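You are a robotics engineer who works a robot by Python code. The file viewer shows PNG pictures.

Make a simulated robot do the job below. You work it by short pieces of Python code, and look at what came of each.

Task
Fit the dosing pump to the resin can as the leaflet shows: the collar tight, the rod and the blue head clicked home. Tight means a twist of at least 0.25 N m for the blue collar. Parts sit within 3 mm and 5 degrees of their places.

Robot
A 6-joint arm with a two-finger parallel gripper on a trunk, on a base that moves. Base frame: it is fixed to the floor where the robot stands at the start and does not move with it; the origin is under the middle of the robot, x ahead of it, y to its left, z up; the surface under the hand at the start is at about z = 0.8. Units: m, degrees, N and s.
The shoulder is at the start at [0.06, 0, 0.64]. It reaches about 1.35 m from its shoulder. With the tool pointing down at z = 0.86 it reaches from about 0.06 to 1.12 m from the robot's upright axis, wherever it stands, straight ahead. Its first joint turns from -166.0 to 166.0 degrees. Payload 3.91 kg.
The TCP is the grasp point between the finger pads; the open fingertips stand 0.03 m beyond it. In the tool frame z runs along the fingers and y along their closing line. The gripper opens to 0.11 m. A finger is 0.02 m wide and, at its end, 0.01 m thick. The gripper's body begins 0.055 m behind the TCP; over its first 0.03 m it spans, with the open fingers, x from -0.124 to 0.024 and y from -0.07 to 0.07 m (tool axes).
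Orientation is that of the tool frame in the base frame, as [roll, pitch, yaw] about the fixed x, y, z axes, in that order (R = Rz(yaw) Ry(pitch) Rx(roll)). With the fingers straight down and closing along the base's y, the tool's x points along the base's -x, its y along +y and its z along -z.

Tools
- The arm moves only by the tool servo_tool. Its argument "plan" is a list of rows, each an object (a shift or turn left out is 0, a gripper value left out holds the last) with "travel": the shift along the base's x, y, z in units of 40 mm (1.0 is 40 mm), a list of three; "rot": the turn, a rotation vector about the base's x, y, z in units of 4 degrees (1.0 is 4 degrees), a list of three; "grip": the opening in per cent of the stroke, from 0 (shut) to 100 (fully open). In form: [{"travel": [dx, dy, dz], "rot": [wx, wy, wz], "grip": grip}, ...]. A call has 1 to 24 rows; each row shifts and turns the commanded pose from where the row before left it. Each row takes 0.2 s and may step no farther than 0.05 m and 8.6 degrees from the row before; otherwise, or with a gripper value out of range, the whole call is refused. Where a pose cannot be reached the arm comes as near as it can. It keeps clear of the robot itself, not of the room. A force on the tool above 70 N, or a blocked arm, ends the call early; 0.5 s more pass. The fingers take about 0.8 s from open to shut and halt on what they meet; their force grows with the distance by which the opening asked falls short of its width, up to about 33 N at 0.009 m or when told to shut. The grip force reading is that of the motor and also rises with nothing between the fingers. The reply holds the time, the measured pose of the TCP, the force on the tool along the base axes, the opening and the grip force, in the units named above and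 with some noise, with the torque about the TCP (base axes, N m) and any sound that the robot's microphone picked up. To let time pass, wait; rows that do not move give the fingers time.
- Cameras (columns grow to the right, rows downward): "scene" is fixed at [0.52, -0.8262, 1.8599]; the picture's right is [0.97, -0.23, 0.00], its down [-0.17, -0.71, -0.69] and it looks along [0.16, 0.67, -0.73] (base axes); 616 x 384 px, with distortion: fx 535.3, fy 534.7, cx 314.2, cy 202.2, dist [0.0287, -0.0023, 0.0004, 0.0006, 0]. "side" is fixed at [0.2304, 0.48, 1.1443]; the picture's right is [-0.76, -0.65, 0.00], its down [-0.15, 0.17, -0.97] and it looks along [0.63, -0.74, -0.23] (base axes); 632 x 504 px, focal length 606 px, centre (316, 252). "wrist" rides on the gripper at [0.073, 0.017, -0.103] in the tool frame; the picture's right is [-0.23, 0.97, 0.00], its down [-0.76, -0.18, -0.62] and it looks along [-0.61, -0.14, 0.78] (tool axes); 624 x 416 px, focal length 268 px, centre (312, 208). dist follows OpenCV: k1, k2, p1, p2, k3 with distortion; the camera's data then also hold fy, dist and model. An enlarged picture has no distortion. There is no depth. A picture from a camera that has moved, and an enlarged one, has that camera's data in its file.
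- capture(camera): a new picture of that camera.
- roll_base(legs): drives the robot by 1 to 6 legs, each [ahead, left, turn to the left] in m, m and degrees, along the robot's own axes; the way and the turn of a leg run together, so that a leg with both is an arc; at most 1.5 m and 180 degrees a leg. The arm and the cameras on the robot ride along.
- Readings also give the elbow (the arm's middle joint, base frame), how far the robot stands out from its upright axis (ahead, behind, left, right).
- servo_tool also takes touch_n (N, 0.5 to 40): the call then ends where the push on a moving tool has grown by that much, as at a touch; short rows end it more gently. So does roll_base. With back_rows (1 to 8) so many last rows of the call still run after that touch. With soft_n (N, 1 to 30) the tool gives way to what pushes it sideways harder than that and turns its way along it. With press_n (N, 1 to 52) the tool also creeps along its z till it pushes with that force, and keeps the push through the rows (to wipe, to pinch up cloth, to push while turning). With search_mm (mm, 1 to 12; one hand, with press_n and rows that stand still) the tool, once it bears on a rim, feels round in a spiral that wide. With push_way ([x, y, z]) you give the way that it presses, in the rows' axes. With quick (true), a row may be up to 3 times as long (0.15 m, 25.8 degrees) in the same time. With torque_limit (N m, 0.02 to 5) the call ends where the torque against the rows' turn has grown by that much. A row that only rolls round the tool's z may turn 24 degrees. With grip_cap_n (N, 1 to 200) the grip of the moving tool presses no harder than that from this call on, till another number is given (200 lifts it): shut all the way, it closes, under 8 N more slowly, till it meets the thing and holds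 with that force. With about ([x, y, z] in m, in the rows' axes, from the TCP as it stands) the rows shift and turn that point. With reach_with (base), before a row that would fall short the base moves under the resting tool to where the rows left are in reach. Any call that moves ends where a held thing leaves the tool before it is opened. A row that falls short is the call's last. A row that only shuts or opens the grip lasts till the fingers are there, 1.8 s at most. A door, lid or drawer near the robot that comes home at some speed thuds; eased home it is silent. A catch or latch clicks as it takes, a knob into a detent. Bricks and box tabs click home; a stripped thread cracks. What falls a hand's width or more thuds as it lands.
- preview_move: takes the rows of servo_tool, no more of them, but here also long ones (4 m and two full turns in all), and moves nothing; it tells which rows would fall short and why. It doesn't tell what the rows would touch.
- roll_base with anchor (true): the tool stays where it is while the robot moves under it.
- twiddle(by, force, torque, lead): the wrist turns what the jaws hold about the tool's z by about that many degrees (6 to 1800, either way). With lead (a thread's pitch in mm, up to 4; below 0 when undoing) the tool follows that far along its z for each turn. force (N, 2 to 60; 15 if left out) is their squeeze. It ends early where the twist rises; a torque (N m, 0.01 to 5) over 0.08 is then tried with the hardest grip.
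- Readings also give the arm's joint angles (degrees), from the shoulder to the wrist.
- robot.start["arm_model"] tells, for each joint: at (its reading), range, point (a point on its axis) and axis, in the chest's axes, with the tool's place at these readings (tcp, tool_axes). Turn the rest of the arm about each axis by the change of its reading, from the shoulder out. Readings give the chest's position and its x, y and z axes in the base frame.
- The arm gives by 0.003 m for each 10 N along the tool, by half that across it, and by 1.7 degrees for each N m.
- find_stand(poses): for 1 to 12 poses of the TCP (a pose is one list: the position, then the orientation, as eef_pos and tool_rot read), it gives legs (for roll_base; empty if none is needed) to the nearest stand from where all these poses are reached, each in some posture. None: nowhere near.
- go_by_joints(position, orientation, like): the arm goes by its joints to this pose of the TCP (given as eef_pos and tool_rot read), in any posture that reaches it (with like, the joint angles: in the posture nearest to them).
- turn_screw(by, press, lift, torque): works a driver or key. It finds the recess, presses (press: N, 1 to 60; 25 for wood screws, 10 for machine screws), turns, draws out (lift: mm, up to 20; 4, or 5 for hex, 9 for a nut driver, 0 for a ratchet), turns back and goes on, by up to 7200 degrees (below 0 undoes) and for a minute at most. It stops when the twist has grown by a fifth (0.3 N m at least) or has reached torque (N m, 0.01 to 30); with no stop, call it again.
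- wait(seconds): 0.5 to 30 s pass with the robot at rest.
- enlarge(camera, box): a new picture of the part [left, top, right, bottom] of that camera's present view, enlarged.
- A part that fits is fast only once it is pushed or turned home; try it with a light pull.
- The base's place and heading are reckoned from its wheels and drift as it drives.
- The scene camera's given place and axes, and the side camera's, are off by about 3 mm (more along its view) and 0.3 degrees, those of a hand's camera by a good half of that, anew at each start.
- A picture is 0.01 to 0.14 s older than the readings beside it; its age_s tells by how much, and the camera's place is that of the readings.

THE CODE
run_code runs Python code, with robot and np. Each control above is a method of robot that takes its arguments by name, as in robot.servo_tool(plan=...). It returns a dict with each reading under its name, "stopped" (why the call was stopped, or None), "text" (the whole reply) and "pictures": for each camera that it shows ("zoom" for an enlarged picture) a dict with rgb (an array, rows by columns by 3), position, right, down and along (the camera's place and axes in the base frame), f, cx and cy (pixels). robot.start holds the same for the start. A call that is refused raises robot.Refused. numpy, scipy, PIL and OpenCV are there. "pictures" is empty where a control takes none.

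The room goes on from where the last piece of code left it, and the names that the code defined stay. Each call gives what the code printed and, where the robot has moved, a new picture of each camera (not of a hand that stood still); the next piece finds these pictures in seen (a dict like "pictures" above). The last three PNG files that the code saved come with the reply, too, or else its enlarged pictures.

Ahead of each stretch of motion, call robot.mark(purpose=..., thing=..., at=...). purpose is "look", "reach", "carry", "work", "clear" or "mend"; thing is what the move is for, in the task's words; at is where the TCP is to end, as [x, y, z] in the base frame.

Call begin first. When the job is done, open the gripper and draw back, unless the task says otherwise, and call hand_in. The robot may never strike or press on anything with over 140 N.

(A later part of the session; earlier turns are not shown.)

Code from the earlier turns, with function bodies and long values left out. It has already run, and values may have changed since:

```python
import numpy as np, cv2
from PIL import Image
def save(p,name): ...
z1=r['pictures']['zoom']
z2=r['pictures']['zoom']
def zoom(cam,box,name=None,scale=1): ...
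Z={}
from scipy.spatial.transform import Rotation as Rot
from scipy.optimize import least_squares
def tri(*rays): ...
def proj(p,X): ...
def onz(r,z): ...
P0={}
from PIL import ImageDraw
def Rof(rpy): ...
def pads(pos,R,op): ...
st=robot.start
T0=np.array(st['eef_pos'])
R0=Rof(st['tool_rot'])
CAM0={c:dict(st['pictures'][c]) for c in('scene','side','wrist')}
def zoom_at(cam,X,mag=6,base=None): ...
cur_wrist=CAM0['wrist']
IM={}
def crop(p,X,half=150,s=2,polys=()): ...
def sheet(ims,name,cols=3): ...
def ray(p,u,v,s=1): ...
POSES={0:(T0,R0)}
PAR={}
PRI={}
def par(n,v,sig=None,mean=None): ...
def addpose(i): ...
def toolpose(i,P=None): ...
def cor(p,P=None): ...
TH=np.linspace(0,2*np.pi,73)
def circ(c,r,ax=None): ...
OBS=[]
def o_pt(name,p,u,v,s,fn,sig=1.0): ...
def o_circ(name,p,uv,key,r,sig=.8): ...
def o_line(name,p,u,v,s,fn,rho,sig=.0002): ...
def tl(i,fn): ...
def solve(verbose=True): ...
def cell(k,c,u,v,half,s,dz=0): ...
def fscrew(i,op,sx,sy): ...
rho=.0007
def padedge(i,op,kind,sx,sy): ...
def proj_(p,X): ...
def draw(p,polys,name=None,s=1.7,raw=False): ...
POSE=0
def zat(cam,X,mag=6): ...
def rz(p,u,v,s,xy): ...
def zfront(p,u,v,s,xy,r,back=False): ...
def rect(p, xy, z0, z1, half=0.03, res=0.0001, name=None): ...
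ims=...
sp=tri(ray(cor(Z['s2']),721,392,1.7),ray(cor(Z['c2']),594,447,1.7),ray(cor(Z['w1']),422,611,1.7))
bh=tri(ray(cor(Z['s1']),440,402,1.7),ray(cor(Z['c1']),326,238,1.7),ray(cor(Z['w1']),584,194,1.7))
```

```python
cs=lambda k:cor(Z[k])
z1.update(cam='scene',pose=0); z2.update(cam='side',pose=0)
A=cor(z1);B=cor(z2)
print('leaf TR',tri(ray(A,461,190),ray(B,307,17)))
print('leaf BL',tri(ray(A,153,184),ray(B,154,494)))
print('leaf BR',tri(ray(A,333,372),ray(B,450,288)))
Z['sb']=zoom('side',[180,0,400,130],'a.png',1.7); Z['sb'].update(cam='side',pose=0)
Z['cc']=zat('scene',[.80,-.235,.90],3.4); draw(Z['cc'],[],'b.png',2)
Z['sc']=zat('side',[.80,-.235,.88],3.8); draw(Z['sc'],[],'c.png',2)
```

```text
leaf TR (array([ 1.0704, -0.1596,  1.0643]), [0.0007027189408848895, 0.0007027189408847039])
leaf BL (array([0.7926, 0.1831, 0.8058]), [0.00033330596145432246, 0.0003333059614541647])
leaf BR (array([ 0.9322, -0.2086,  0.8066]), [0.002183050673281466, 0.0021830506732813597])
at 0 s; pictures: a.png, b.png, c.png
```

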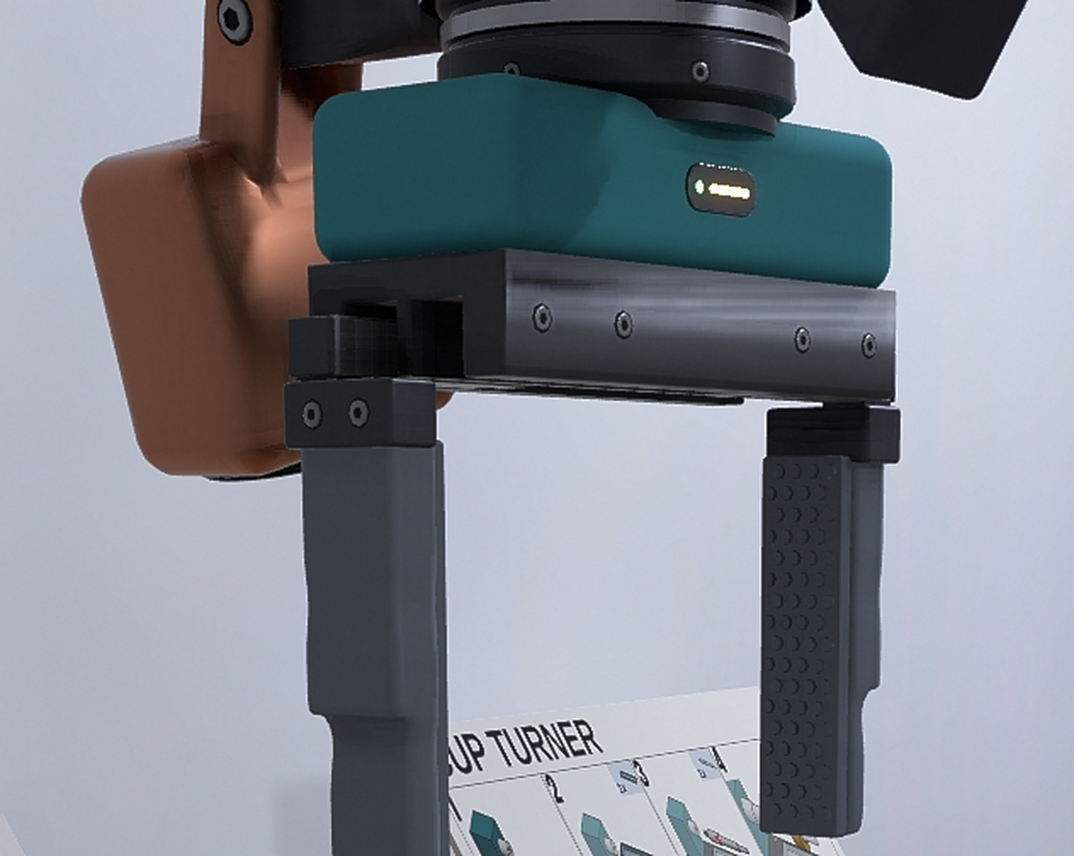

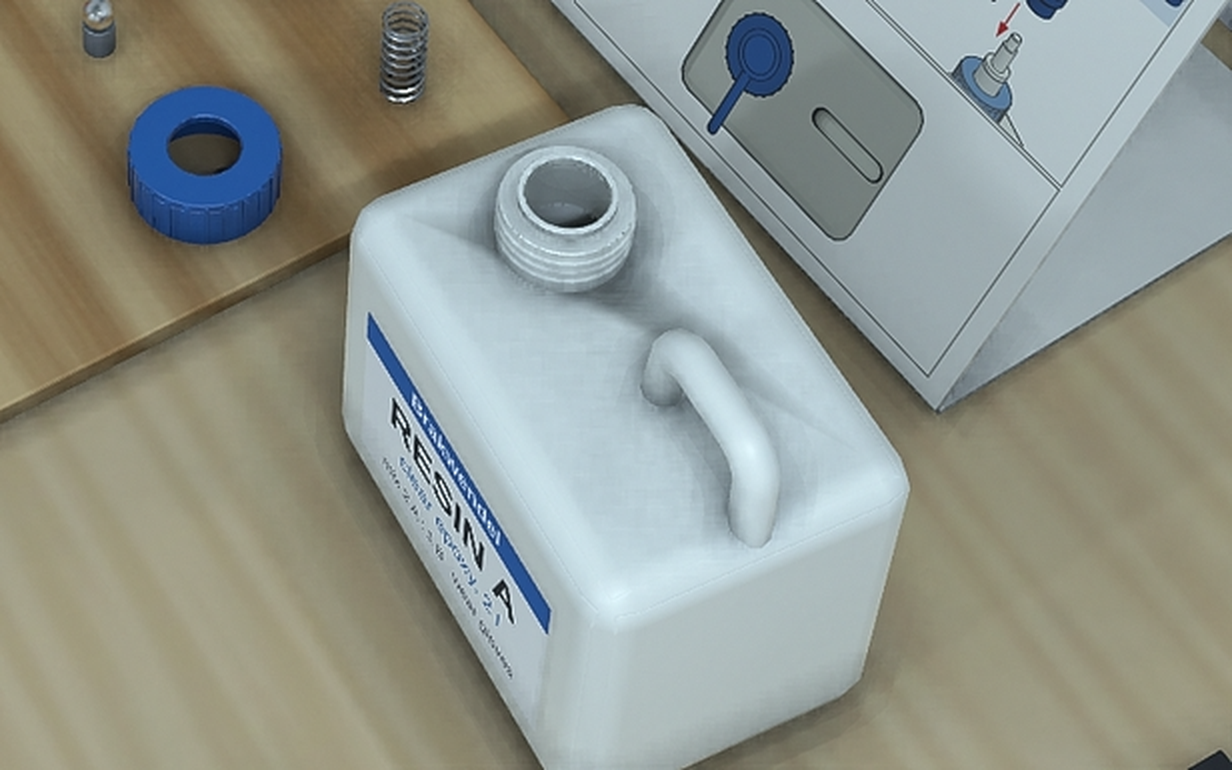

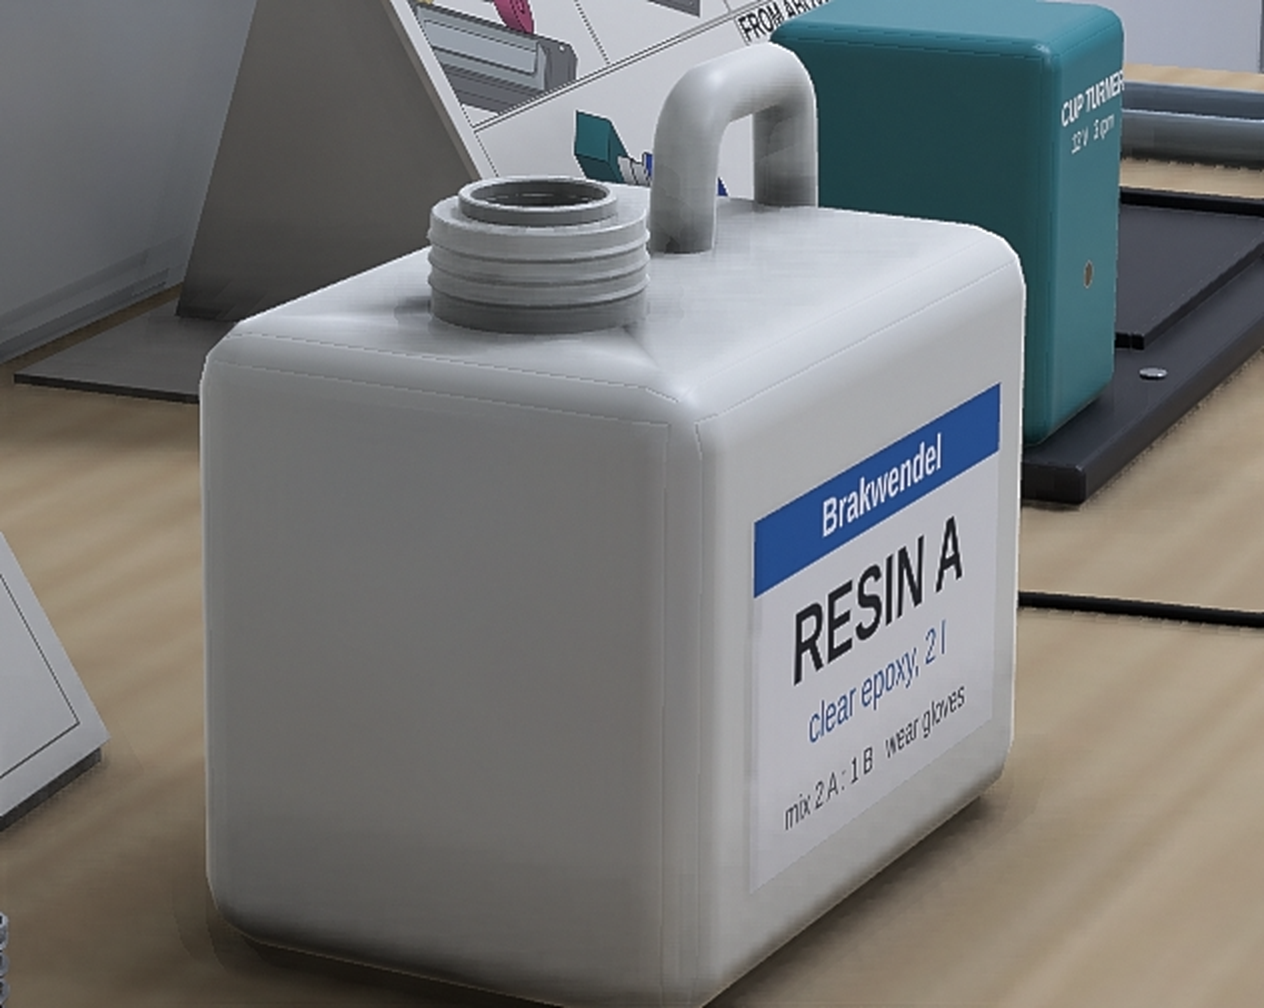

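```python
A=cor(Z['cc']);B=cor(Z['sc'])
l1=tri(ray(A,368,312,2),ray(B,755,522,2)); l2=tri(ray(A,550,610,2),ray(B,1001,382,2)); print(l1,l2)
d=l2[0]-l1[0]; print('can long axis',np.degrees(np.arctan2(d[1],d[0])))
print('handle',tri(ray(A,661,392,2),ray(B,682,245,2)),tri(ray(A,750,532,2),ray(B,785,201,2)))
print('handle top',tri(ray(A,712,385,2),ray(B,735,75,2)))
print('spout',tri(ray(cs('s1'),803,585,1.7),ray(cs('c1'),114,400,1.7)))
BL=np.array([0.7926,0.1831,0.8058]);BR=np.array([0.9322,-0.2086,0.8066]);TR=np.array([1.0704,-0.1596,1.0643])
e1=(BR-BL)/np.linalg.norm(BR-BL); e2=TR-BR; e2-=e1*(e1@e2); e2/=np.linalg.norm(e2); print(e1,e2,np.linalg.norm(BR-BL),np.linalg.norm(TR-BR))
p=zat('scene',BL+e1*.30+e2*.06,6); q=cor(p)
a,b=np.meshgrid(np.arange(.20,.42,.00025),np.arange(.13,-.01,-.00025))
uv=proj(q,(BL+a[...,None]*e1+b[...,None]*e2).reshape(-1,3)).reshape(*a.shape,2).astype(np.float32)
Image.fromarray(cv2.remap(p['rgb'],uv[...,0],uv[...,1],cv2.INTER_CUBIC)).save('a.png')
def boxlines(lo,hi,T,R):
    import itertools
    c=np.array(list(itertools.product(*zip(lo,hi)))); out=[]
    for i in range(8):
        for j in range(i):
            if np.sum(c[i]!=c[j])==1: out.append(T+c[[i,j]]@R.T)
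    return out
HB={'copper':([-.13,-.045,-.125],[-.085,.045,-.038]),'body':([-.045,-.07,-.12],[.027,.07,-.055]),'cam':([.06,-.005,-.14],[.11,.045,-.09])}
L=sum([boxlines(*v,T0,R0) for v in HB.values()],[])
draw(Z['sb'],L,'b.png'); draw(Z['cf'],L,'c.png')
```

```text
(array([ 0.7323, -0.1877,  0.8993]), [0.0004155046257645497, 0.00041550462576424324]) (array([ 0.7561, -0.3045,  0.8996]), [0.0002791690469923626, 0.0002791690469925207])
can long axis -78.44858662978933
handle (array([ 0.8045, -0.2571,  0.93  ]), [0.0008467073609840102, 0.0008467073609840275]) (array([ 0.8153, -0.3085,  0.9289]), [0.0017021228780682534, 0.0017021228780683573])
handle top (array([ 0.809 , -0.2791,  0.9629]), [9.591724520861559e-05, 9.591724520840329e-05])
spout (array([0.5541, 0.0605, 0.815 ]), [9.792196198757713e-05, 9.792196198770672e-05])
[ 0.3357 -0.942   0.0019] [0.4653 0.1676 0.8692] 0.41583372879072716 0.2964954131179773
at 0 s; pictures: a.png, b.png, c.png
```

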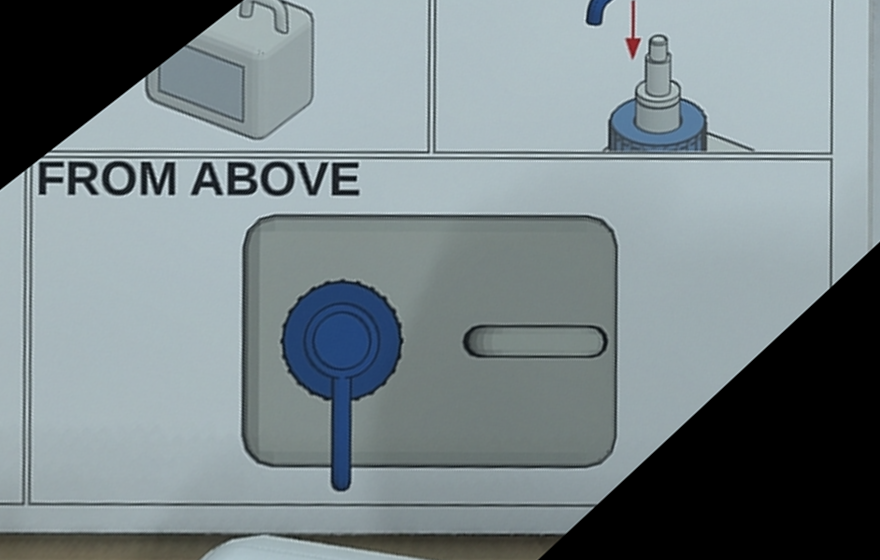

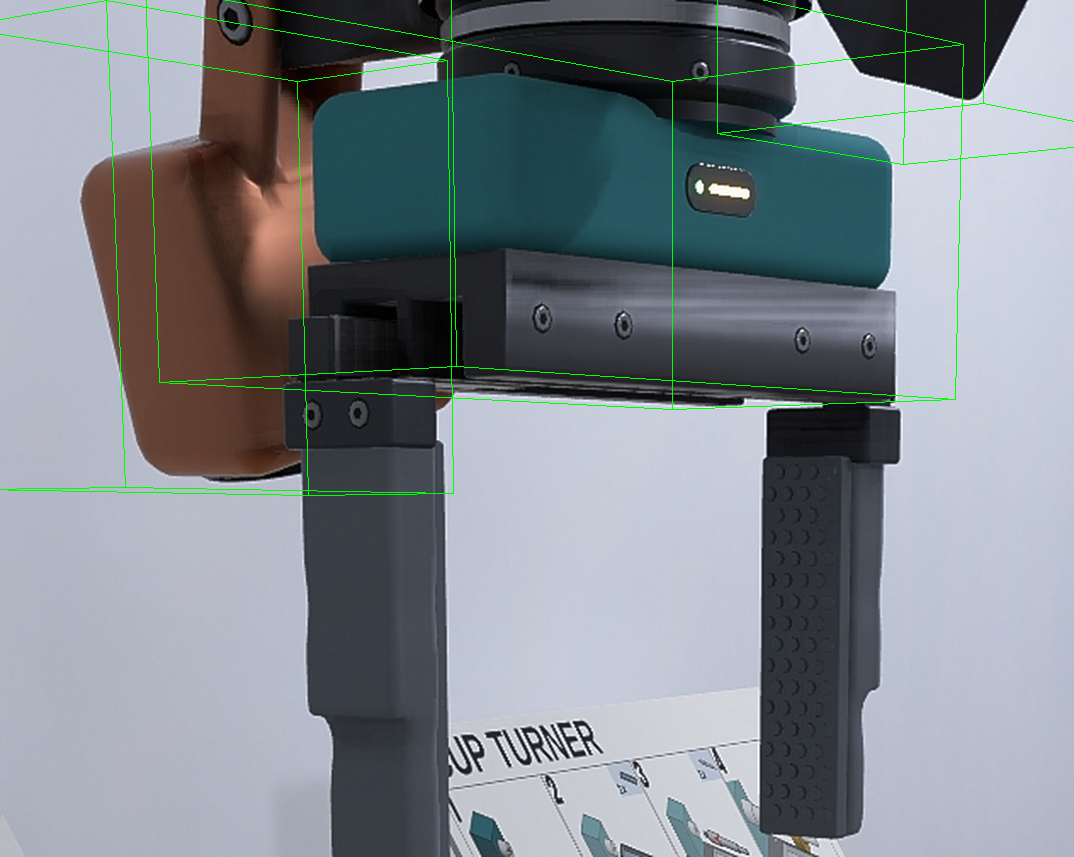

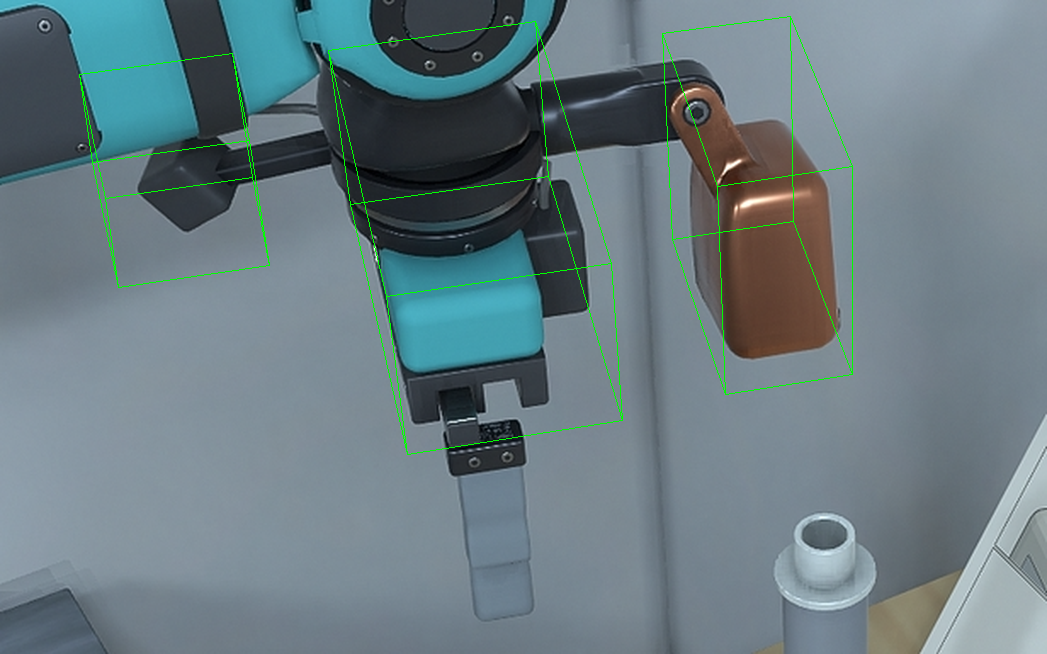

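```python
def Rpsi(psi): return Rof([180,0,180+psi])
def boxpts(lo,hi,st_=.006):
    g=[np.linspace(a,b,max(2,int((b-a)/st_)+1)) for a,b in zip(lo,hi)]
    P=np.stack(np.meshgrid(*g,indexing='ij'),-1).reshape(-1,3)
    m=np.any((np.abs(P-lo)<1e-9)|(np.abs(P-hi)<1e-9),1); return P[m]
HP=np.vstack([boxpts([-.127,-.04,-.15],[-.085,.04,-.038]),boxpts([-.027,-.06,-.11],[.027,.06,-.055]),boxpts([-.045,-.03,-.11],[0,.03,-.07]),
   boxpts([.06,-.005,-.14],[.11,.045,-.095]),boxpts([-.045,-.045,-.30],[.045,.045,-.11]),boxpts([-.11,-.02,-.16],[.08,.02,-.125])])
def fingerpts(op):
    o=[]
    for sg in(-1,1):
        for lo,hi in(([-.01,op/2,.008],[.01,op/2+.011,.03]),([-.012,op/2,-.07],[.012,op/2+.017,.008])):
            q=boxpts(lo,hi,.003); q[:,1]*=sg; o.append(q)
    return np.vstack(o)
def sd_cyl(P,xy,r,zt,zb=.8):
    a=np.linalg.norm(P[:,:2]-np.array(xy[:2]),axis=1)-r; b=np.maximum(P[:,2]-zt,zb-P[:,2])
    return np.hypot(np.maximum(a,0),np.maximum(b,0))+np.minimum(np.maximum(a,b),0)
def sd_box(P,c,A,h):
    q=np.abs((P-c)@A)-h; return np.linalg.norm(np.maximum(q,0),axis=1)+np.minimum(q.max(1),0)
ca=np.radians(-78.5); CA=np.array([[np.cos(ca),-np.sin(ca),0],[np.sin(ca),np.cos(ca),0],[0,0,1]]); NK=PAR['neck'].copy()
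e3=np.cross(e1,e2)
OB={'leaf':lambda P:sd_box(P,BL+e1*.208+e2*.15-e3*.003,np.c_[e1,e2,e3],np.array([.21,.152,.004])),
'can':lambda P:sd_box(P,np.r_[NK[:2],.865]+CA[:,0]*.04,CA,np.array([.086,.058,.066])),
'handle':lambda P:sd_box(P,np.r_[NK[:2],.95]+CA[:,0]*.09,CA,np.array([.034,.008,.021])),
'neck':lambda P:sd_cyl(P,NK,.022,.954),
'holder':lambda P:sd_cyl(P,PAR['bodytop'],.018,.957),'body':lambda P:sd_cyl(P,PAR['bodytop'],.0215,.982,.957),
'gasket':lambda P:sd_cyl(P,PAR['gasket'],.0215,.828),'ball':lambda P:sd_cyl(P,PAR['ball'],.006,.835),'rod':lambda P:sd_cyl(P,PAR['rodtop'],.0135,.877),
'spring':lambda P:sd_cyl(P,sp[0],.0085,.851),'collar':lambda P:sd_cyl(P,PAR['collar'],.0275,.833),'head':lambda P:sd_cyl(P,bh[0],.017,.838),
'orange':lambda P:sd_cyl(P,[.6163,.0339],.017,.838)}
def clear(T,psi,op,skip=(),extra=None):
    P=np.array(T)+np.vstack([HP,fingerpts(op)])@Rpsi(psi).T
    if extra is not None: P=np.vstack([P,np.array(T)+extra])
    d={k:f(P).min() for k,f in OB.items() if k not in skip}; k=min(d,key=d.get); return round(d[k]*1000),k
G={'gasket':(np.r_[PAR['gasket'][:2],.854],.056,['gasket']),'body':(np.r_[PAR['bodytop'][:2],.993],.045,['body','holder']),'collar':(np.r_[PAR['collar'][:2],.845],.07,['collar']),
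'ball':(np.r_[PAR['ball'][:2],.856],.03,['ball','body']),'spring':(np.r_[sp[0][:2],.868],.035,['spring','body','collar']),'rod':(np.r_[PAR['rodtop'][:2],.875],.035,['rod','body','spring']),
'head':(np.r_[bh[0][:2],.853],.048,['head','body','rod','spring'])}
for k,(T,op,sk) in G.items():
    print(k,' '.join('%d:%d%s'%(a,*[clear(T,a,op,sk)[0],clear(T,a,op,sk)[1][:3]]) for a in range(-165,181,15)))
```

```text
gasket -165:-11bod -150:-8hol -135:-11bod -120:-11bod -105:-8hea -90:-7hea -75:-8hea -60:-4hea -45:-2bod -30:1bod -15:-2bod 0:-12hol 15:-18hol 30:-16hol 45:-11hol 60:0hea 75:-8hea 90:-7hea 105:-8hea 120:-4hea 135:-2bod 150:1bod 165:3bod 180:-3bod
body -165:94rod -150:93rod -135:94rod -120:96rod -105:99rod -90:103rod -75:107rod -60:105rod -45:93lea -30:73lea -15:61lea 0:56lea 15:59lea 30:56lea 45:57lea 60:65lea 75:87lea 90:103rod 105:107rod 120:105rod 135:101rod 150:97rod 165:94rod 180:93rod
collar -165:17bal -150:16bal -135:21bal -120:25can -105:2can -90:-19can -75:-25can -60:-24can -45:-27can -30:-13can -15:9can 0:16bal 15:17bal 30:6rod 45:6rod 60:6rod 75:6rod 90:8rod 105:9can 120:9can 135:9can 150:9can 165:15can 180:16bal
ball -165:21col -150:20col -135:14hol -120:-6hol -105:-6hol -90:-6hol -75:18hol -60:32ora -45:30col -30:24col -15:17rod 0:17rod 15:17rod 30:7hol 45:-15hol 60:-15hol 75:-15hol 90:-3hol 105:23hol 120:32ora 135:30col 150:24col 165:21col 180:20col
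spring -165:26rod -150:24rod -135:8can -120:-11can -105:-20can -90:-20can -75:-18can -60:-22can -45:0can -30:17lea -15:4lea 0:-1lea 15:2lea 30:0lea 45:0lea 60:8lea 75:23lea 90:8hol 105:14hol 120:10hol 135:18hol 150:32rod 165:26rod 180:24rod
rod -165:7hol -150:5hol -135:2hol -120:12hol -105:26hol -90:13hol -75:13hol -60:13hol -45:13hol -30:13hol -15:4hol 0:0lea 15:3lea 30:1lea 45:1lea 60:9lea 75:-3hol 90:-14hol 105:-17hol 120:-15hol 135:-8hol 150:10hol 165:4hol 180:3hol
head -165:-4ora -150:-2ora -135:4hol -120:-4gas -105:-5gas -90:-5gas -75:-5gas -60:-5gas -45:1gas -30:1ora -15:-4ora 0:-17hol 15:-12hol 30:-17hol 45:5gas 60:-4gas 75:-5gas 90:-5gas 105:-5gas 120:-5gas 135:1gas 150:1ora 165:-4ora 180:-3ora
at 0 s; pictures: none, as the robot has not moved
```

```python
def toolhit(p,u,v,s,ax,val,i=0):
    T,R=toolpose(i); o,d=ray(cor(p),u,v,s); o=R.T@(o-T); d=R.T@d; return o+d*(val-o[ax])/d[ax]
def symtri(p1,u1,v1,s1,p2,u2,v2,s2):
    T,R=toolpose(0); rr=[]
    for p,u,v,s_,m in((p1,u1,v1,s1,1),(p2,u2,v2,s2,-1)):
        o,d=ray(cor(p),u,v,s_); M=np.diag([1,m,1]); rr.append((M@R.T@(o-T),M@R.T@d))
    return tri(*rr)
print('hinge',symtri(Z['sb'],234,20,1.7,Z['cf'],696,111,1.7))
print('cop top outer',symtri(Z['sb'],88,170,1.7,Z['cf'],824,188,1.7))
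print('cop bot outer',symtri(Z['sb'],152,468,1.7,Z['cf'],832,343,1.7))
print('cop bot inner',symtri(Z['sb'],262,468,1.7,Z['cf'],738,355,1.7))
print('rail corner',toolhit(Z['sb'],505,248,1.7,0,.0236),'teal',toolhit(Z['sb'],890,200,1.7,0,.022))
for z in(-.085,-.075,-.065): print('darkbox',toolhit(Z['cf'],588,308,1.7,2,z))
print('flange',toolhit(Z['sb'],440,60,1.7,0,-.025),toolhit(Z['sb'],795,70,1.7,0,.025))
def cylpts(r,z0,z1):
    return np.vstack([circ([0,0,z],r) for z in np.arange(z0,z1+1e-6,.006)])
HP=np.vstack([boxpts([-.126,-.035,-.125],[-.085,.035,-.04]),boxpts([-.026,-.058,-.11],[.026,.058,-.055]),boxpts([-.044,-.025,-.11],[0,.025,-.07]),
   boxpts([.062,0,-.14],[.105,.04,-.098]),cylpts(.041,-.30,-.11),boxpts([-.11,-.018,-.155],[0,.018,-.12]),boxpts([0,-.005,-.15],[.08,.03,-.12])])
for k,rng in(('gasket',range(-40,-5,5)),('head',range(35,65,5)),('collar',range(-25,15,5)),('spring',range(-45,-10,5)),('rod',range(-50,-10,5))):
    T,op,sk=G[k]
    if k=='head': T=T+[0,0,.002];op=.044; sk=sk+['gasket']
    print(k,[(a,clear(T,a,op,sk)) for a in rng])
```

```text
hinge (array([-0.0872,  0.0093, -0.1277]), [0.0024005025273581256, 0.002400502527358239])
cop top outer (array([-0.1256,  0.0189, -0.1   ]), [0.0012298045046090533, 0.0012298045046090836])
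cop bot outer (array([-0.1241,  0.0145, -0.0376]), [0.008778758705680465, 0.008778758705680482])
cop bot inner (array([-0.0905,  0.0139, -0.0374]), [0.008168437268816013, 0.008168437268816013])
rail corner [ 0.0236  0.0549 -0.0744] teal [ 0.022  -0.0537 -0.0909]
darkbox [-0.0397 -0.0463 -0.085 ]
darkbox [-0.0414 -0.0337 -0.075 ]
darkbox [-0.0432 -0.0211 -0.065 ]
flange [-0.025   0.0192 -0.1119] [ 0.025 -0.02  -0.11 ]
gasket [(-40, (1, 'body')), (-35, (3, 'body')), (-30, (7, 'body')), (-25, (10, 'orange')), (-20, (8, 'body')), (-15, (1, 'body')), (-10, (-6, 'body'))]
head [(35, (-7, 'holder')), (40, (4, 'holder')), (45, (6, 'orange')), (50, (9, 'orange')), (55, (12, 'orange')), (60, (14, 'orange'))]
collar [(-25, (-2, 'can')), (-20, (5, 'can')), (-15, (13, 'can')), (-10, (21, 'ball')), (-5, (18, 'ball')), (0, (16, 'ball')), (5, (16, 'ball')), (10, (17, 'ball'))]
spring [(-45, (4, 'can')), (-40, (11, 'can')), (-35, (20, 'can')), (-30, (22, 'leaf')), (-25, (16, 'leaf')), (-20, (12, 'leaf')), (-15, (8, 'leaf'))]
rod [(-50, (16, 'holder')), (-45, (16, 'holder')), (-40, (16, 'holder')), (-35, (16, 'holder')), (-30, (16, 'holder')), (-25, (14, 'holder')), (-20, (9, 'holder')), (-15, (6, 'holder'))]
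at 0 s; pictures: none, as the robot has not moved
```

```python
LAST=dict(st); LOG=[]
def note_state(r,show=True):
    global LAST,POSE,cur_wrist
    LAST=r; POSE+=1; POSES[POSE]=(np.array(r['eef_pos']),Rof(r['tool_rot'])); addpose(POSE)
    pics=r.get('pictures') or {}
    cur_wrist=pics['wrist'] if 'wrist' in pics else robot.capture(camera='wrist')['pictures']['wrist']
    cur_wrist['cam']='wrist'; cur_wrist['pose']=POSE
    LOG.append({k:v for k,v in r.items() if k!='pictures'})
    if show:
        skip=('elbow','stands out','chest')
        print('POSE',POSE,'|',' | '.join(l for l in r['text'].split('\n') if not l.startswith(skip)))
    return r
def here(): return np.array(LAST['eef_pos']),Rof(LAST['tool_rot'])
def smooth_path(pts,rad=.04):
    pts=[np.array(p,float) for p in pts]; out=[pts[0]]
    for i in range(1,len(pts)-1):
        a,b,c=pts[i-1],pts[i],pts[i+1]; la,lc=np.linalg.norm(a-b),np.linalg.norm(c-b)
        ra=min(rad,la*(1 if i==1 else .5)); rc=min(rad,lc*(1 if i==len(pts)-2 else .5))
        p,q=b+(a-b)/la*ra,b+(c-b)/lc*rc
        for t in np.linspace(0,1,20): out.append((1-t)**2*p+2*t*(1-t)*b+t*t*q)
    out.append(pts[-1]); return np.array(out)
def make(way,psi=None,grip=None,v=.13,rad=.04,rot_span=(0,1),grip_span=(0,1),n=None,hold=0,R1=None,start=None):
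    T,R=start or here(); P=smooth_path([T]+list(way),rad); s=np.r_[0,np.cumsum(np.linalg.norm(np.diff(P,axis=0),axis=1))]; L=s[-1]
    if R1 is None: R1=R if psi is None else Rpsi(psi)
    w=Rot.from_matrix(R1@R.T).as_rotvec(degrees=True)
    if n is None: n=int(np.clip(np.ceil(max(L/v/.2+2,np.linalg.norm(w)/5/(rot_span[1]-rot_span[0])+1)),2,24-hold))
    t=np.linspace(0,1,n+1); tt=np.linspace(0,1,401); vel=np.minimum(1,np.minimum(tt/.22,(1-tt)/.33)); vel=np.sin(vel*np.pi/2)**1.5+.02
    cu=np.cumsum(vel); cu=(cu-cu[0])/(cu[-1]-cu[0]); f=np.interp(t,tt,cu)
    X=np.c_[[np.interp(f*L,s,P[:,j]) for j in range(3)]].T
    g=np.clip((f-rot_span[0])/(rot_span[1]-rot_span[0]),0,1)
    rows=[];g0=LAST['opening']/.11*100
    for i in range(n):
        row={'travel':((X[i+1]-X[i])/.04).tolist(),'rot':(w*(g[i+1]-g[i])/4).tolist()}
        if grip is not None and f[i+1]>=grip_span[0]: row['grip']=float(grip/.11*100)
        rows.append(row)
    rows+=[{'travel':[0,0,0]}]*hold
    return rows,X,[Rot.from_rotvec(w*k,degrees=True).as_matrix()@R for k in g]
def psiof(R): return np.degrees(np.arctan2(-R[1,0],-R[0,0]))
def check(X,Rs,op,skip=(),extra=None):
    c=[clear(x,psiof(R),op,skip,extra) for x,R in zip(X,Rs)]; i=int(np.argmin([a for a,b in c])); return c[i],i,len(c)
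def run(rows,**kw): return note_state(robot.servo_tool(plan=rows,**kw))
gx=PAR['gasket'][:2]
rows,X,Rs=make([np.r_[gx,.99],np.r_[gx,.882]],psi=-22,grip=.056,rot_span=(0,.6),rad=.05)
print(check(X,Rs,.056),len(rows)); print(robot.preview_move(plan=rows)['text'])
robot.mark(purpose='reach',thing='red gasket',at=[*gx,.854])
r=run(rows)
```

```text
((11, 'body'), 8, 13) 12
every row is in reach
POSE 1 | t: 3.7 | eef_pos: [0.66, 0.0867, 0.8834] | tool_rot: [179.8, 0.3, 158.2] | wrist_force: [0.8, -0.9, -0.2] | wrist_torque: [0.01, -0.01, 0.04] | opening: 0.0566 | finger_force: 0.1 | joint angles: [-8.2, 2.5, 0.0, 107.1, -0.1, 70.0, 30.0] | joints allow a turn about the tool's z of: [140.0, -200.0] | robot x, y, heading: [-0.001, -0.0, 0.1]
at 4 s; pictures: scene, wrist, side
```

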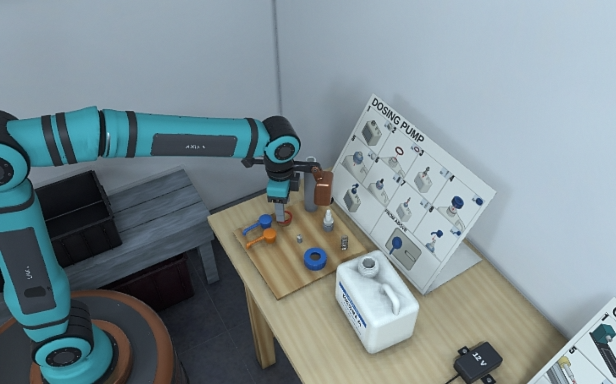

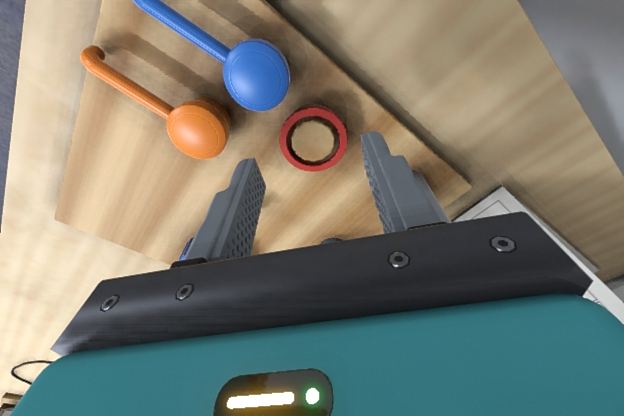

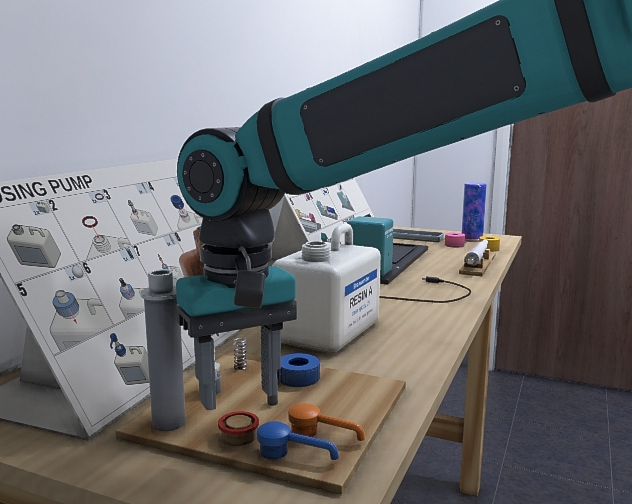

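```python
def fscr_pts(i,op):
    T,R=toolpose(i); f=PAR['fs']; return [np.array([T+R@[sx*f[0],sy*(op/2+f[1]),f[2]]]) for sx in(-1,1) for sy in(-1,1)]
def bscr_pts(i):
    T,R=toolpose(i); f=PAR['scr']; return [np.array([T+R@[f[0],sg*f[j],f[3]]]) for sg in(-1,1) for j in(1,2)]
def padsn(i,op):
    T,R=toolpose(i); return pads(T,R,op+2*PAR['pad'][1])
op=LAST['opening']; T,R=toolpose(POSE)
g=PAR['gasket']
Z['w1g']=zat('wrist',g,4.5); draw(Z['w1g'],[circ(g,.0165),circ(g,.0215)]+padsn(POSE,op),'a.png',2)
Z['s1h']=zat('side',T+[0,0,.015],4.5); draw(Z['s1h'],[(x,'red') for x in fscr_pts(POSE,op)+bscr_pts(POSE)]+padsn(POSE,op),'b.png',2)
Z['c1h']=zat('scene',T+[0,0,.0],6); draw(Z['c1h'],[(x,'red') for x in fscr_pts(POSE,op)]+padsn(POSE,op),'c.png',2)
```

```text
at 4 s; pictures: a.png, b.png, c.png
```

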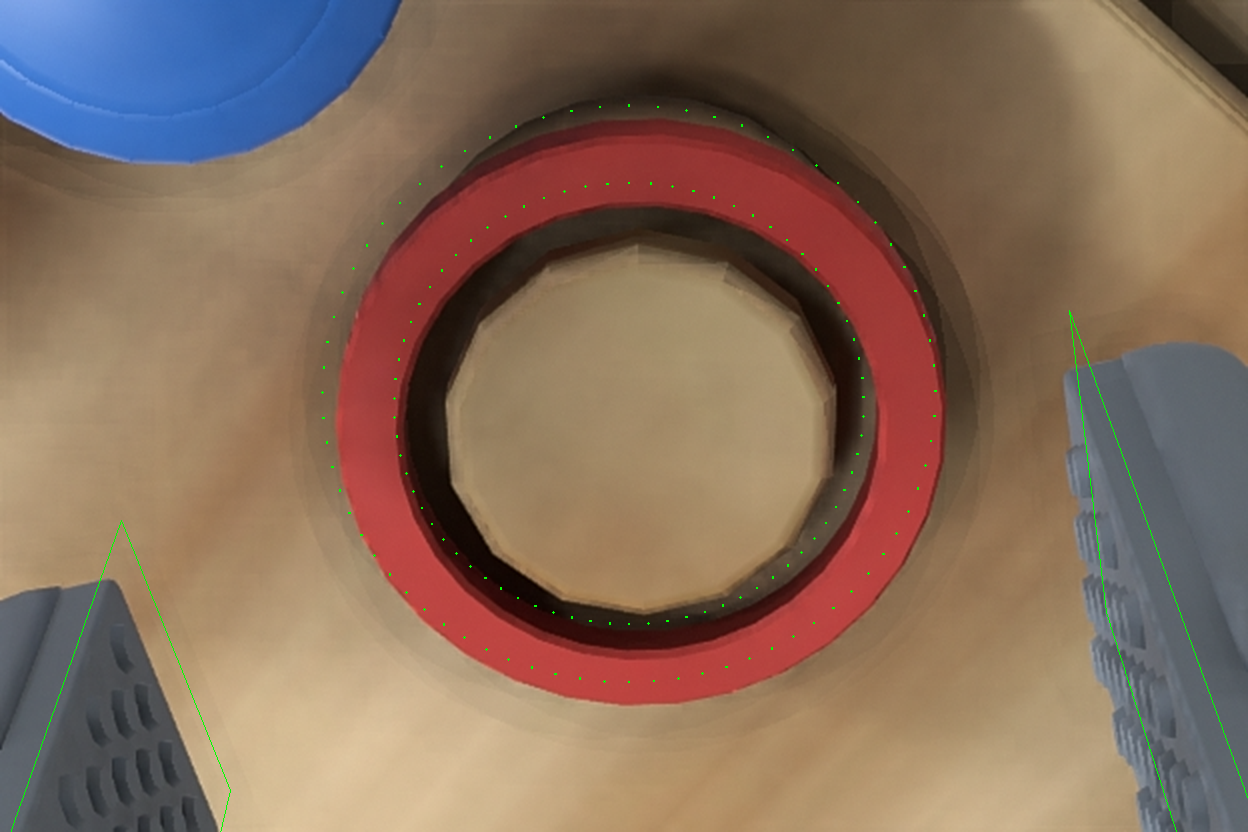

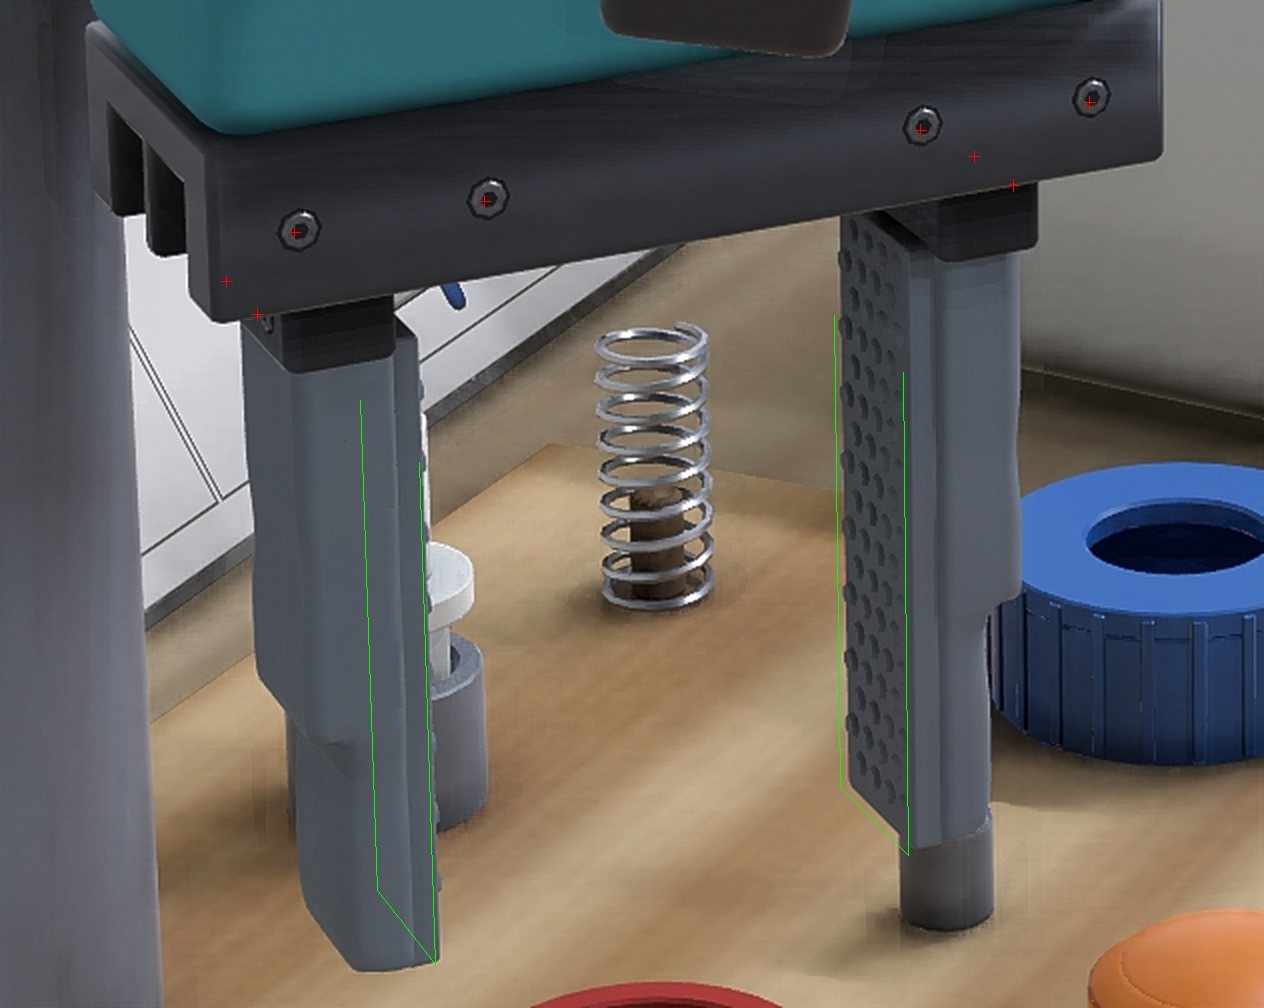

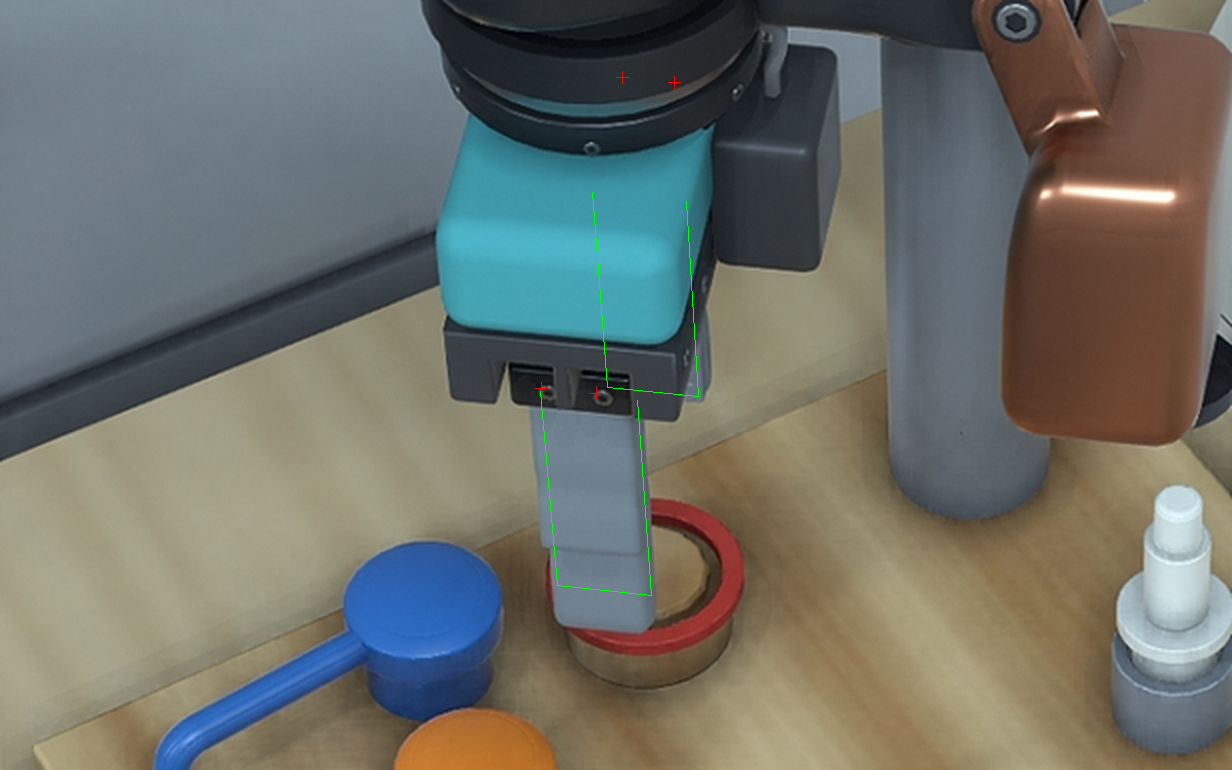

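```python
w0=CAM0['wrist']; A0=np.c_[w0['right'],w0['down'],w0['along']]
CT=R0.T@(np.array(w0['position'])-T0); CR=R0.T@A0; print(CT,CR)
def tool_from_cam(p):
    A=np.c_[p['right'],p['down'],p['along']]; R=Rot.from_matrix(A@CR.T).as_matrix(); return np.array(p['position'])-R@CT,R
for p in(r['pictures']['wrist'],Z['w1g'],seen['wrist'],robot.capture(camera='wrist')['pictures']['wrist']):
    T,R=tool_from_cam(p); print(T,Rot.from_matrix(R).as_euler('xyz',degrees=True),p.get('age_s'))
print(r['text'])
```

```text
[ 0.0748  0.0176 -0.1038] [[-0.2251 -0.7621 -0.607 ]
 [ 0.9744 -0.1766 -0.1396]
 [-0.0008 -0.6229  0.7823]]
Traceback (most recent call last):
  File "code19", line 5, in <module>
    for p in(r['pictures']['wrist'],Z['w1g'],seen['wrist'],robot.capture(camera='wrist')['pictures']['wrist']):
             ~~~~~~~~~~~~~^^^^^^^^^
KeyError: 'wrist'
at 4 s; pictures: none, as the robot has not moved
```

```python
print(r['pictures'].keys())
for p in(cur_wrist,Z['w1g'],seen['wrist'],robot.capture(camera='wrist')['pictures']['wrist']):
    T,R=tool_from_cam(p); print(T,Rot.from_matrix(R).as_euler('xyz',degrees=True),p.get('age_s'),p['position'])
print(r['text'])
```

```text
dict_keys([])
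[0.662  0.0849 0.8848] [179.9326   0.3454 158.1102] 0.03 [0.5986 0.1292 0.9882]
[0.662  0.0849 0.8848] [179.9326   0.3454 158.1102] 0.03 [0.5986 0.1292 0.9882]
[0.662  0.0849 0.8848] [179.9326   0.3454 158.1102] 0.03 [0.5986 0.1292 0.9882]
[0.662  0.0849 0.8848] [179.9326   0.3454 158.1102] 0.03 [0.5986 0.1292 0.9882]
t: 3.7
eef_pos: [0.66, 0.0867, 0.8834]
tool_rot: [179.8, 0.3, 158.2]
wrist_force: [0.8, -0.9, -0.2]
wrist_torque: [0.01, -0.01, 0.04]
opening: 0.0566
finger_force: 0.1
joint angles: [-8.2, 2.5, 0.0, 107.1, -0.1, 70.0, 30.0]
elbow: [0.1305, 0.011, 1.2272]
joints allow a turn about the tool's z of: [140.0, -200.0]
robot x, y, heading: [-0.001, -0.0, 0.1]
stands out: [0.786, 0.305, 0.305, 0.305]
chest position: [0.0624, 0.0001, 0.64]
chest axes: [[1.0, 0.0, -0.0031], [0.0, 1.0, -0.0003], [0.0031, 0.0003, 1.0]]
at 4 s; pictures: none, as the robot has not moved
```

```python
for i in range(5):
    q=robot.wait(seconds=.5); p=robot.capture(camera='wrist')['pictures']['wrist']; T,R=tool_from_cam(p)
    print(q['eef_pos'],q['tool_rot'],q['opening'],q['wrist_force'],q['joint angles'],'|',T,Rot.from_matrix(R).as_euler('xyz',degrees=True))
```

```text
[0.6601, 0.0867, 0.8832] [179.8, 0.2, 158.2] 0.0566 [0.2, -0.7, -0.6] [-8.2, 2.5, 0.0, 107.1, -0.1, 70.0, 30.0] | [0.6622 0.0849 0.8846] [179.942    0.3236 158.1129]
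[0.6601, 0.0867, 0.8832] [179.8, 0.2, 158.2] 0.0566 [0.1, 0.0, 1.4] [-8.2, 2.5, 0.0, 107.1, -0.1, 70.0, 30.0] | [0.6622 0.0848 0.8847] [179.9418   0.3274 158.1116]
[0.6601, 0.0867, 0.8832] [179.8, 0.2, 158.2] 0.0566 [0.2, 1.1, -0.2] [-8.2, 2.5, 0.0, 107.1, -0.1, 70.0, 30.0] | [0.6622 0.0849 0.8847] [179.9418   0.3274 158.114 ]
[0.6601, 0.0867, 0.8832] [179.8, 0.2, 158.2] 0.0566 [0.6, -0.2, 0.5] [-8.2, 2.5, 0.0, 107.1, -0.1, 70.0, 30.0] | [0.6622 0.0849 0.8847] [179.941    0.3295 158.115 ]
[0.6601, 0.0867, 0.8832] [179.8, 0.2, 158.2] 0.0566 [0.3, -2.0, 0.6] [-8.2, 2.5, 0.0, 107.1, -0.1, 70.0, 30.0] | [0.6622 0.0849 0.8846] [179.9418   0.3274 158.114 ]
at 6 s; pictures: scene, wrist, side
```

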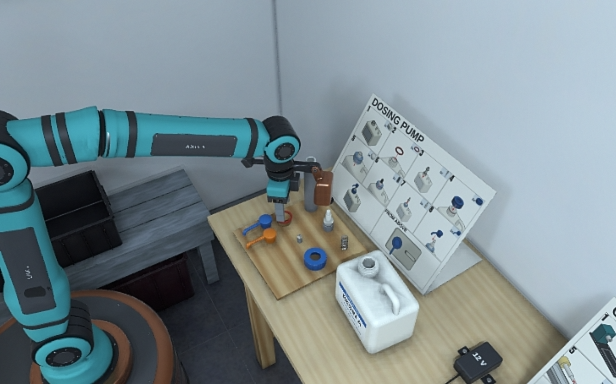

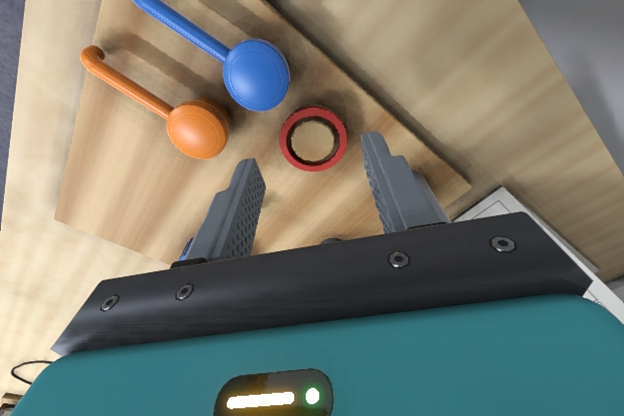

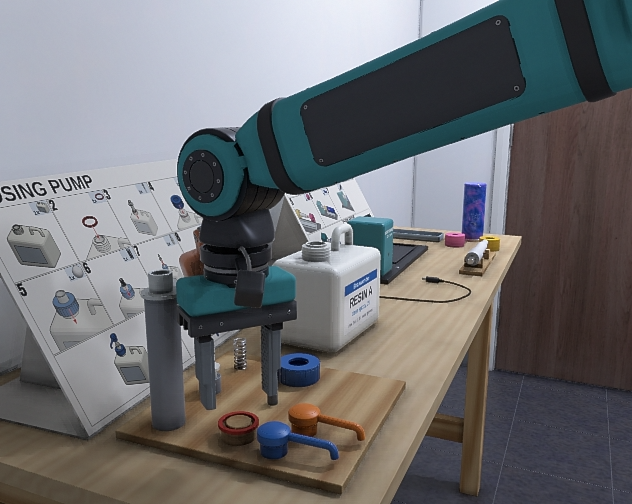

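```python
def cor(p,P=None):
    P=P or PAR; c=p['cam']
    if c=='wrist':
        T,R=toolpose(p['pose'],P); pos=T+R@CT; A=R@CR
    else: pos=np.array(p['position']); A=np.c_[p['right'],p['down'],p['along']]
    pos=pos+A@P[c+'_t']; A=A@Rot.from_rotvec(P[c+'_r']).as_matrix()
    q=dict(p); q.update(position=pos,right=A[:,0],down=A[:,1],along=A[:,2]); return q
def addpose(i,s=.0015): par(('pt',i),[0,0,0],[s]*3); par(('pr',i),[0,0,0],np.radians([.08]*3))
addpose(0,.0001); addpose(1,.004)
def o_ring(name,p,uvs,s,key,rkey,dz=0,sig=.00012):
    # points on a level circle's edge
    def f(P):
        q=cor(p,P); c=P[key]; r=P[rkey][0] if isinstance(rkey,str) else rkey
        return np.array([np.linalg.norm(onz(ray(q,u,v,s),c[2]+dz)[:2]-c[:2])-r for u,v in uvs])/sig
    OBS.append((name,f))
def o_bscr(p,i,uvs,s):
    for (sg,j),a in zip([(1,1),(1,2),(-1,2),(-1,1)],uvs):
        if a is not None: o_pt(('scr',i,sg,j,p['cam']),p,*a,s,tl(i,lambda P,sg=sg,j=j:[P['scr'][0],sg*P['scr'][j],P['scr'][3]]))
o_bscr(Z['s1h'],1,[(300,230),(489,198),(923,125),(1092,96)],2)
o_pt('fs5',Z['c1h'],547,393,2,fscrew(1,.0566,1,-1)); o_pt('fs6',Z['c1h'],603,397,2,fscrew(1,.0566,-1,-1))
par('g_ri',.0165,.0005)
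o_circ('g1',Z['w1g'],np.array([639+.5,432+.5])/2,'gasket',.0165,sig=1)
for n,(u,v,kind,sx,sy) in enumerate([(848,770,'side',-1,-1),(842,230,'side',-1,-1),(875,815,'tipb',0,-1),(925,848,'cor',1,-1),(425,964,'cor',1,1),(440,945,'side',1,1)]):
    o_line(('pad1',n),Z['s1h'],u,v,2,padedge(1,.0566,kind,sx,sy),rho,sig=.0003)
solve()
print('est',toolpose(1)[0],'eef',POSES[1][0],'cam',tool_from_cam(cur_wrist)[0])
```

```text
scene_t [ 1.12 -1.6   0.18] +- [1.96 1.95 4.1 ]
scene_r [-2.47  2.78  4.35] +- [1.64 1.73 2.08]
side_t [ 2.6  -0.14  0.91] +- [1.02 1.36 2.04]
side_r [ 0.98  3.68 -0.61] +- [2.05 1.79 1.58]
wrist_t [0.28 1.83 4.09] +- [0.18 0.48 0.73]
wrist_r [-2.18  0.29  2.99] +- [1.98 1.26 1.24]
('pt', 0) [-0.  0. -0.] +- [0.1 0.1 0.1]
('pr', 0) [ 1.46 -1.39 -0.05] +- [1.24 1.35 1.22]
gasket [662.47  86.5  828.18] +- [0.64 0.5  1.24]
bodytop [741.68 116.98 981.8 ] +- [0.65 0.43 0.88]
collar [709.39 -60.95 833.37] +- [0.77 0.67 1.25]
neck [ 792.1  -194.13  953.93] +- [0.92 1.02 1.08]
rodtop [767.47  36.19 877.29] +- [0.83 0.52 1.15]
ball [686.76  10.53 829.54] +- [0.76 0.62 1.27]
scr [ 23.61  45.82  25.12 -64.02] +- [0.21 0.19 0.13 0.72]
fs [  5.54  16.4  -48.56] +- [0.13 0.33 0.72]
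pad [ 9.96  0.46 30.08] +- [0.12 0.21 0.66]
('pt', 1) [ 0.93 -1.29  0.13] +- [0.53 0.43 0.85]
('pr', 1) [-0.7   0.98  0.1 ] +- [1.25 1.31 1.33]
g_ri [16.5] +- [0.5]
bad: []
cost 10.202078988659892 75
est [0.6609 0.0854 0.8835] eef [0.66   0.0867 0.8834] cam [0.662  0.0849 0.8848]
at 6 s; pictures: none, as the robot has not moved
```

```python
def est(): return toolpose(POSE)
def goto_est(way,**kw):
    T,R=est(); return make(way,start=(T,here()[1]),**kw)
LAST=dict(LAST); 
tgt=np.r_[PAR['gasket'][:2],.8538]
rows,X,Rs=goto_est([tgt+[0,0,.015],tgt],psi=-22,v=.05)
print(check(X,Rs,.056,['gasket']),len(rows)); Tprev=est()[0]; Eprev=here()[0]
r=run(rows)
print('cmd',tgt-Tprev,'eef',here()[0]-Eprev,'cam',tool_from_cam(cur_wrist)[0]-[0.6622,0.0849,0.8847])
PAR['pt',POSE]=PAR['pt',1].copy()
op=LAST['opening']; T,R=est(); g=PAR['gasket']
Z['w2g']=zat('wrist',g,3.5); draw(Z['w2g'],[circ(g,.0165),circ(g,.0215)]+padsn(POSE,op),'a.png',2)
Z['s2h']=zat('side',T+[0,0,.015],4.5); draw(Z['s2h'],[(x,'red') for x in bscr_pts(POSE)]+padsn(POSE,op)+[circ(g-[0,0,.004],.0215)],'b.png',2)
```

```text
((10, 'orange'), 5, 6) 5
POSE 2 | t: 7.5 | eef_pos: [0.6635, 0.088, 0.8541] | tool_rot: [-179.9, -0.2, 157.8] | wrist_force: [0.4, 1.0, 0.2] | wrist_torque: [-0.01, 0.01, 0.01] | opening: 0.0566 | finger_force: 0.1 | joint angles: [-8.2, 3.6, 0.0, 108.9, 0.1, 67.6, 30.4] | joints allow a turn about the tool's z of: [140.0, -200.0] | robot x, y, heading: [-0.001, -0.0, 0.1]
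cmd [ 0.0015  0.0011 -0.0297] eef [ 0.0035  0.0013 -0.0293] cam [ 0.0001  0.0022 -0.0307]
at 8 s; pictures: scene, wrist, side, a.png, b.png
```

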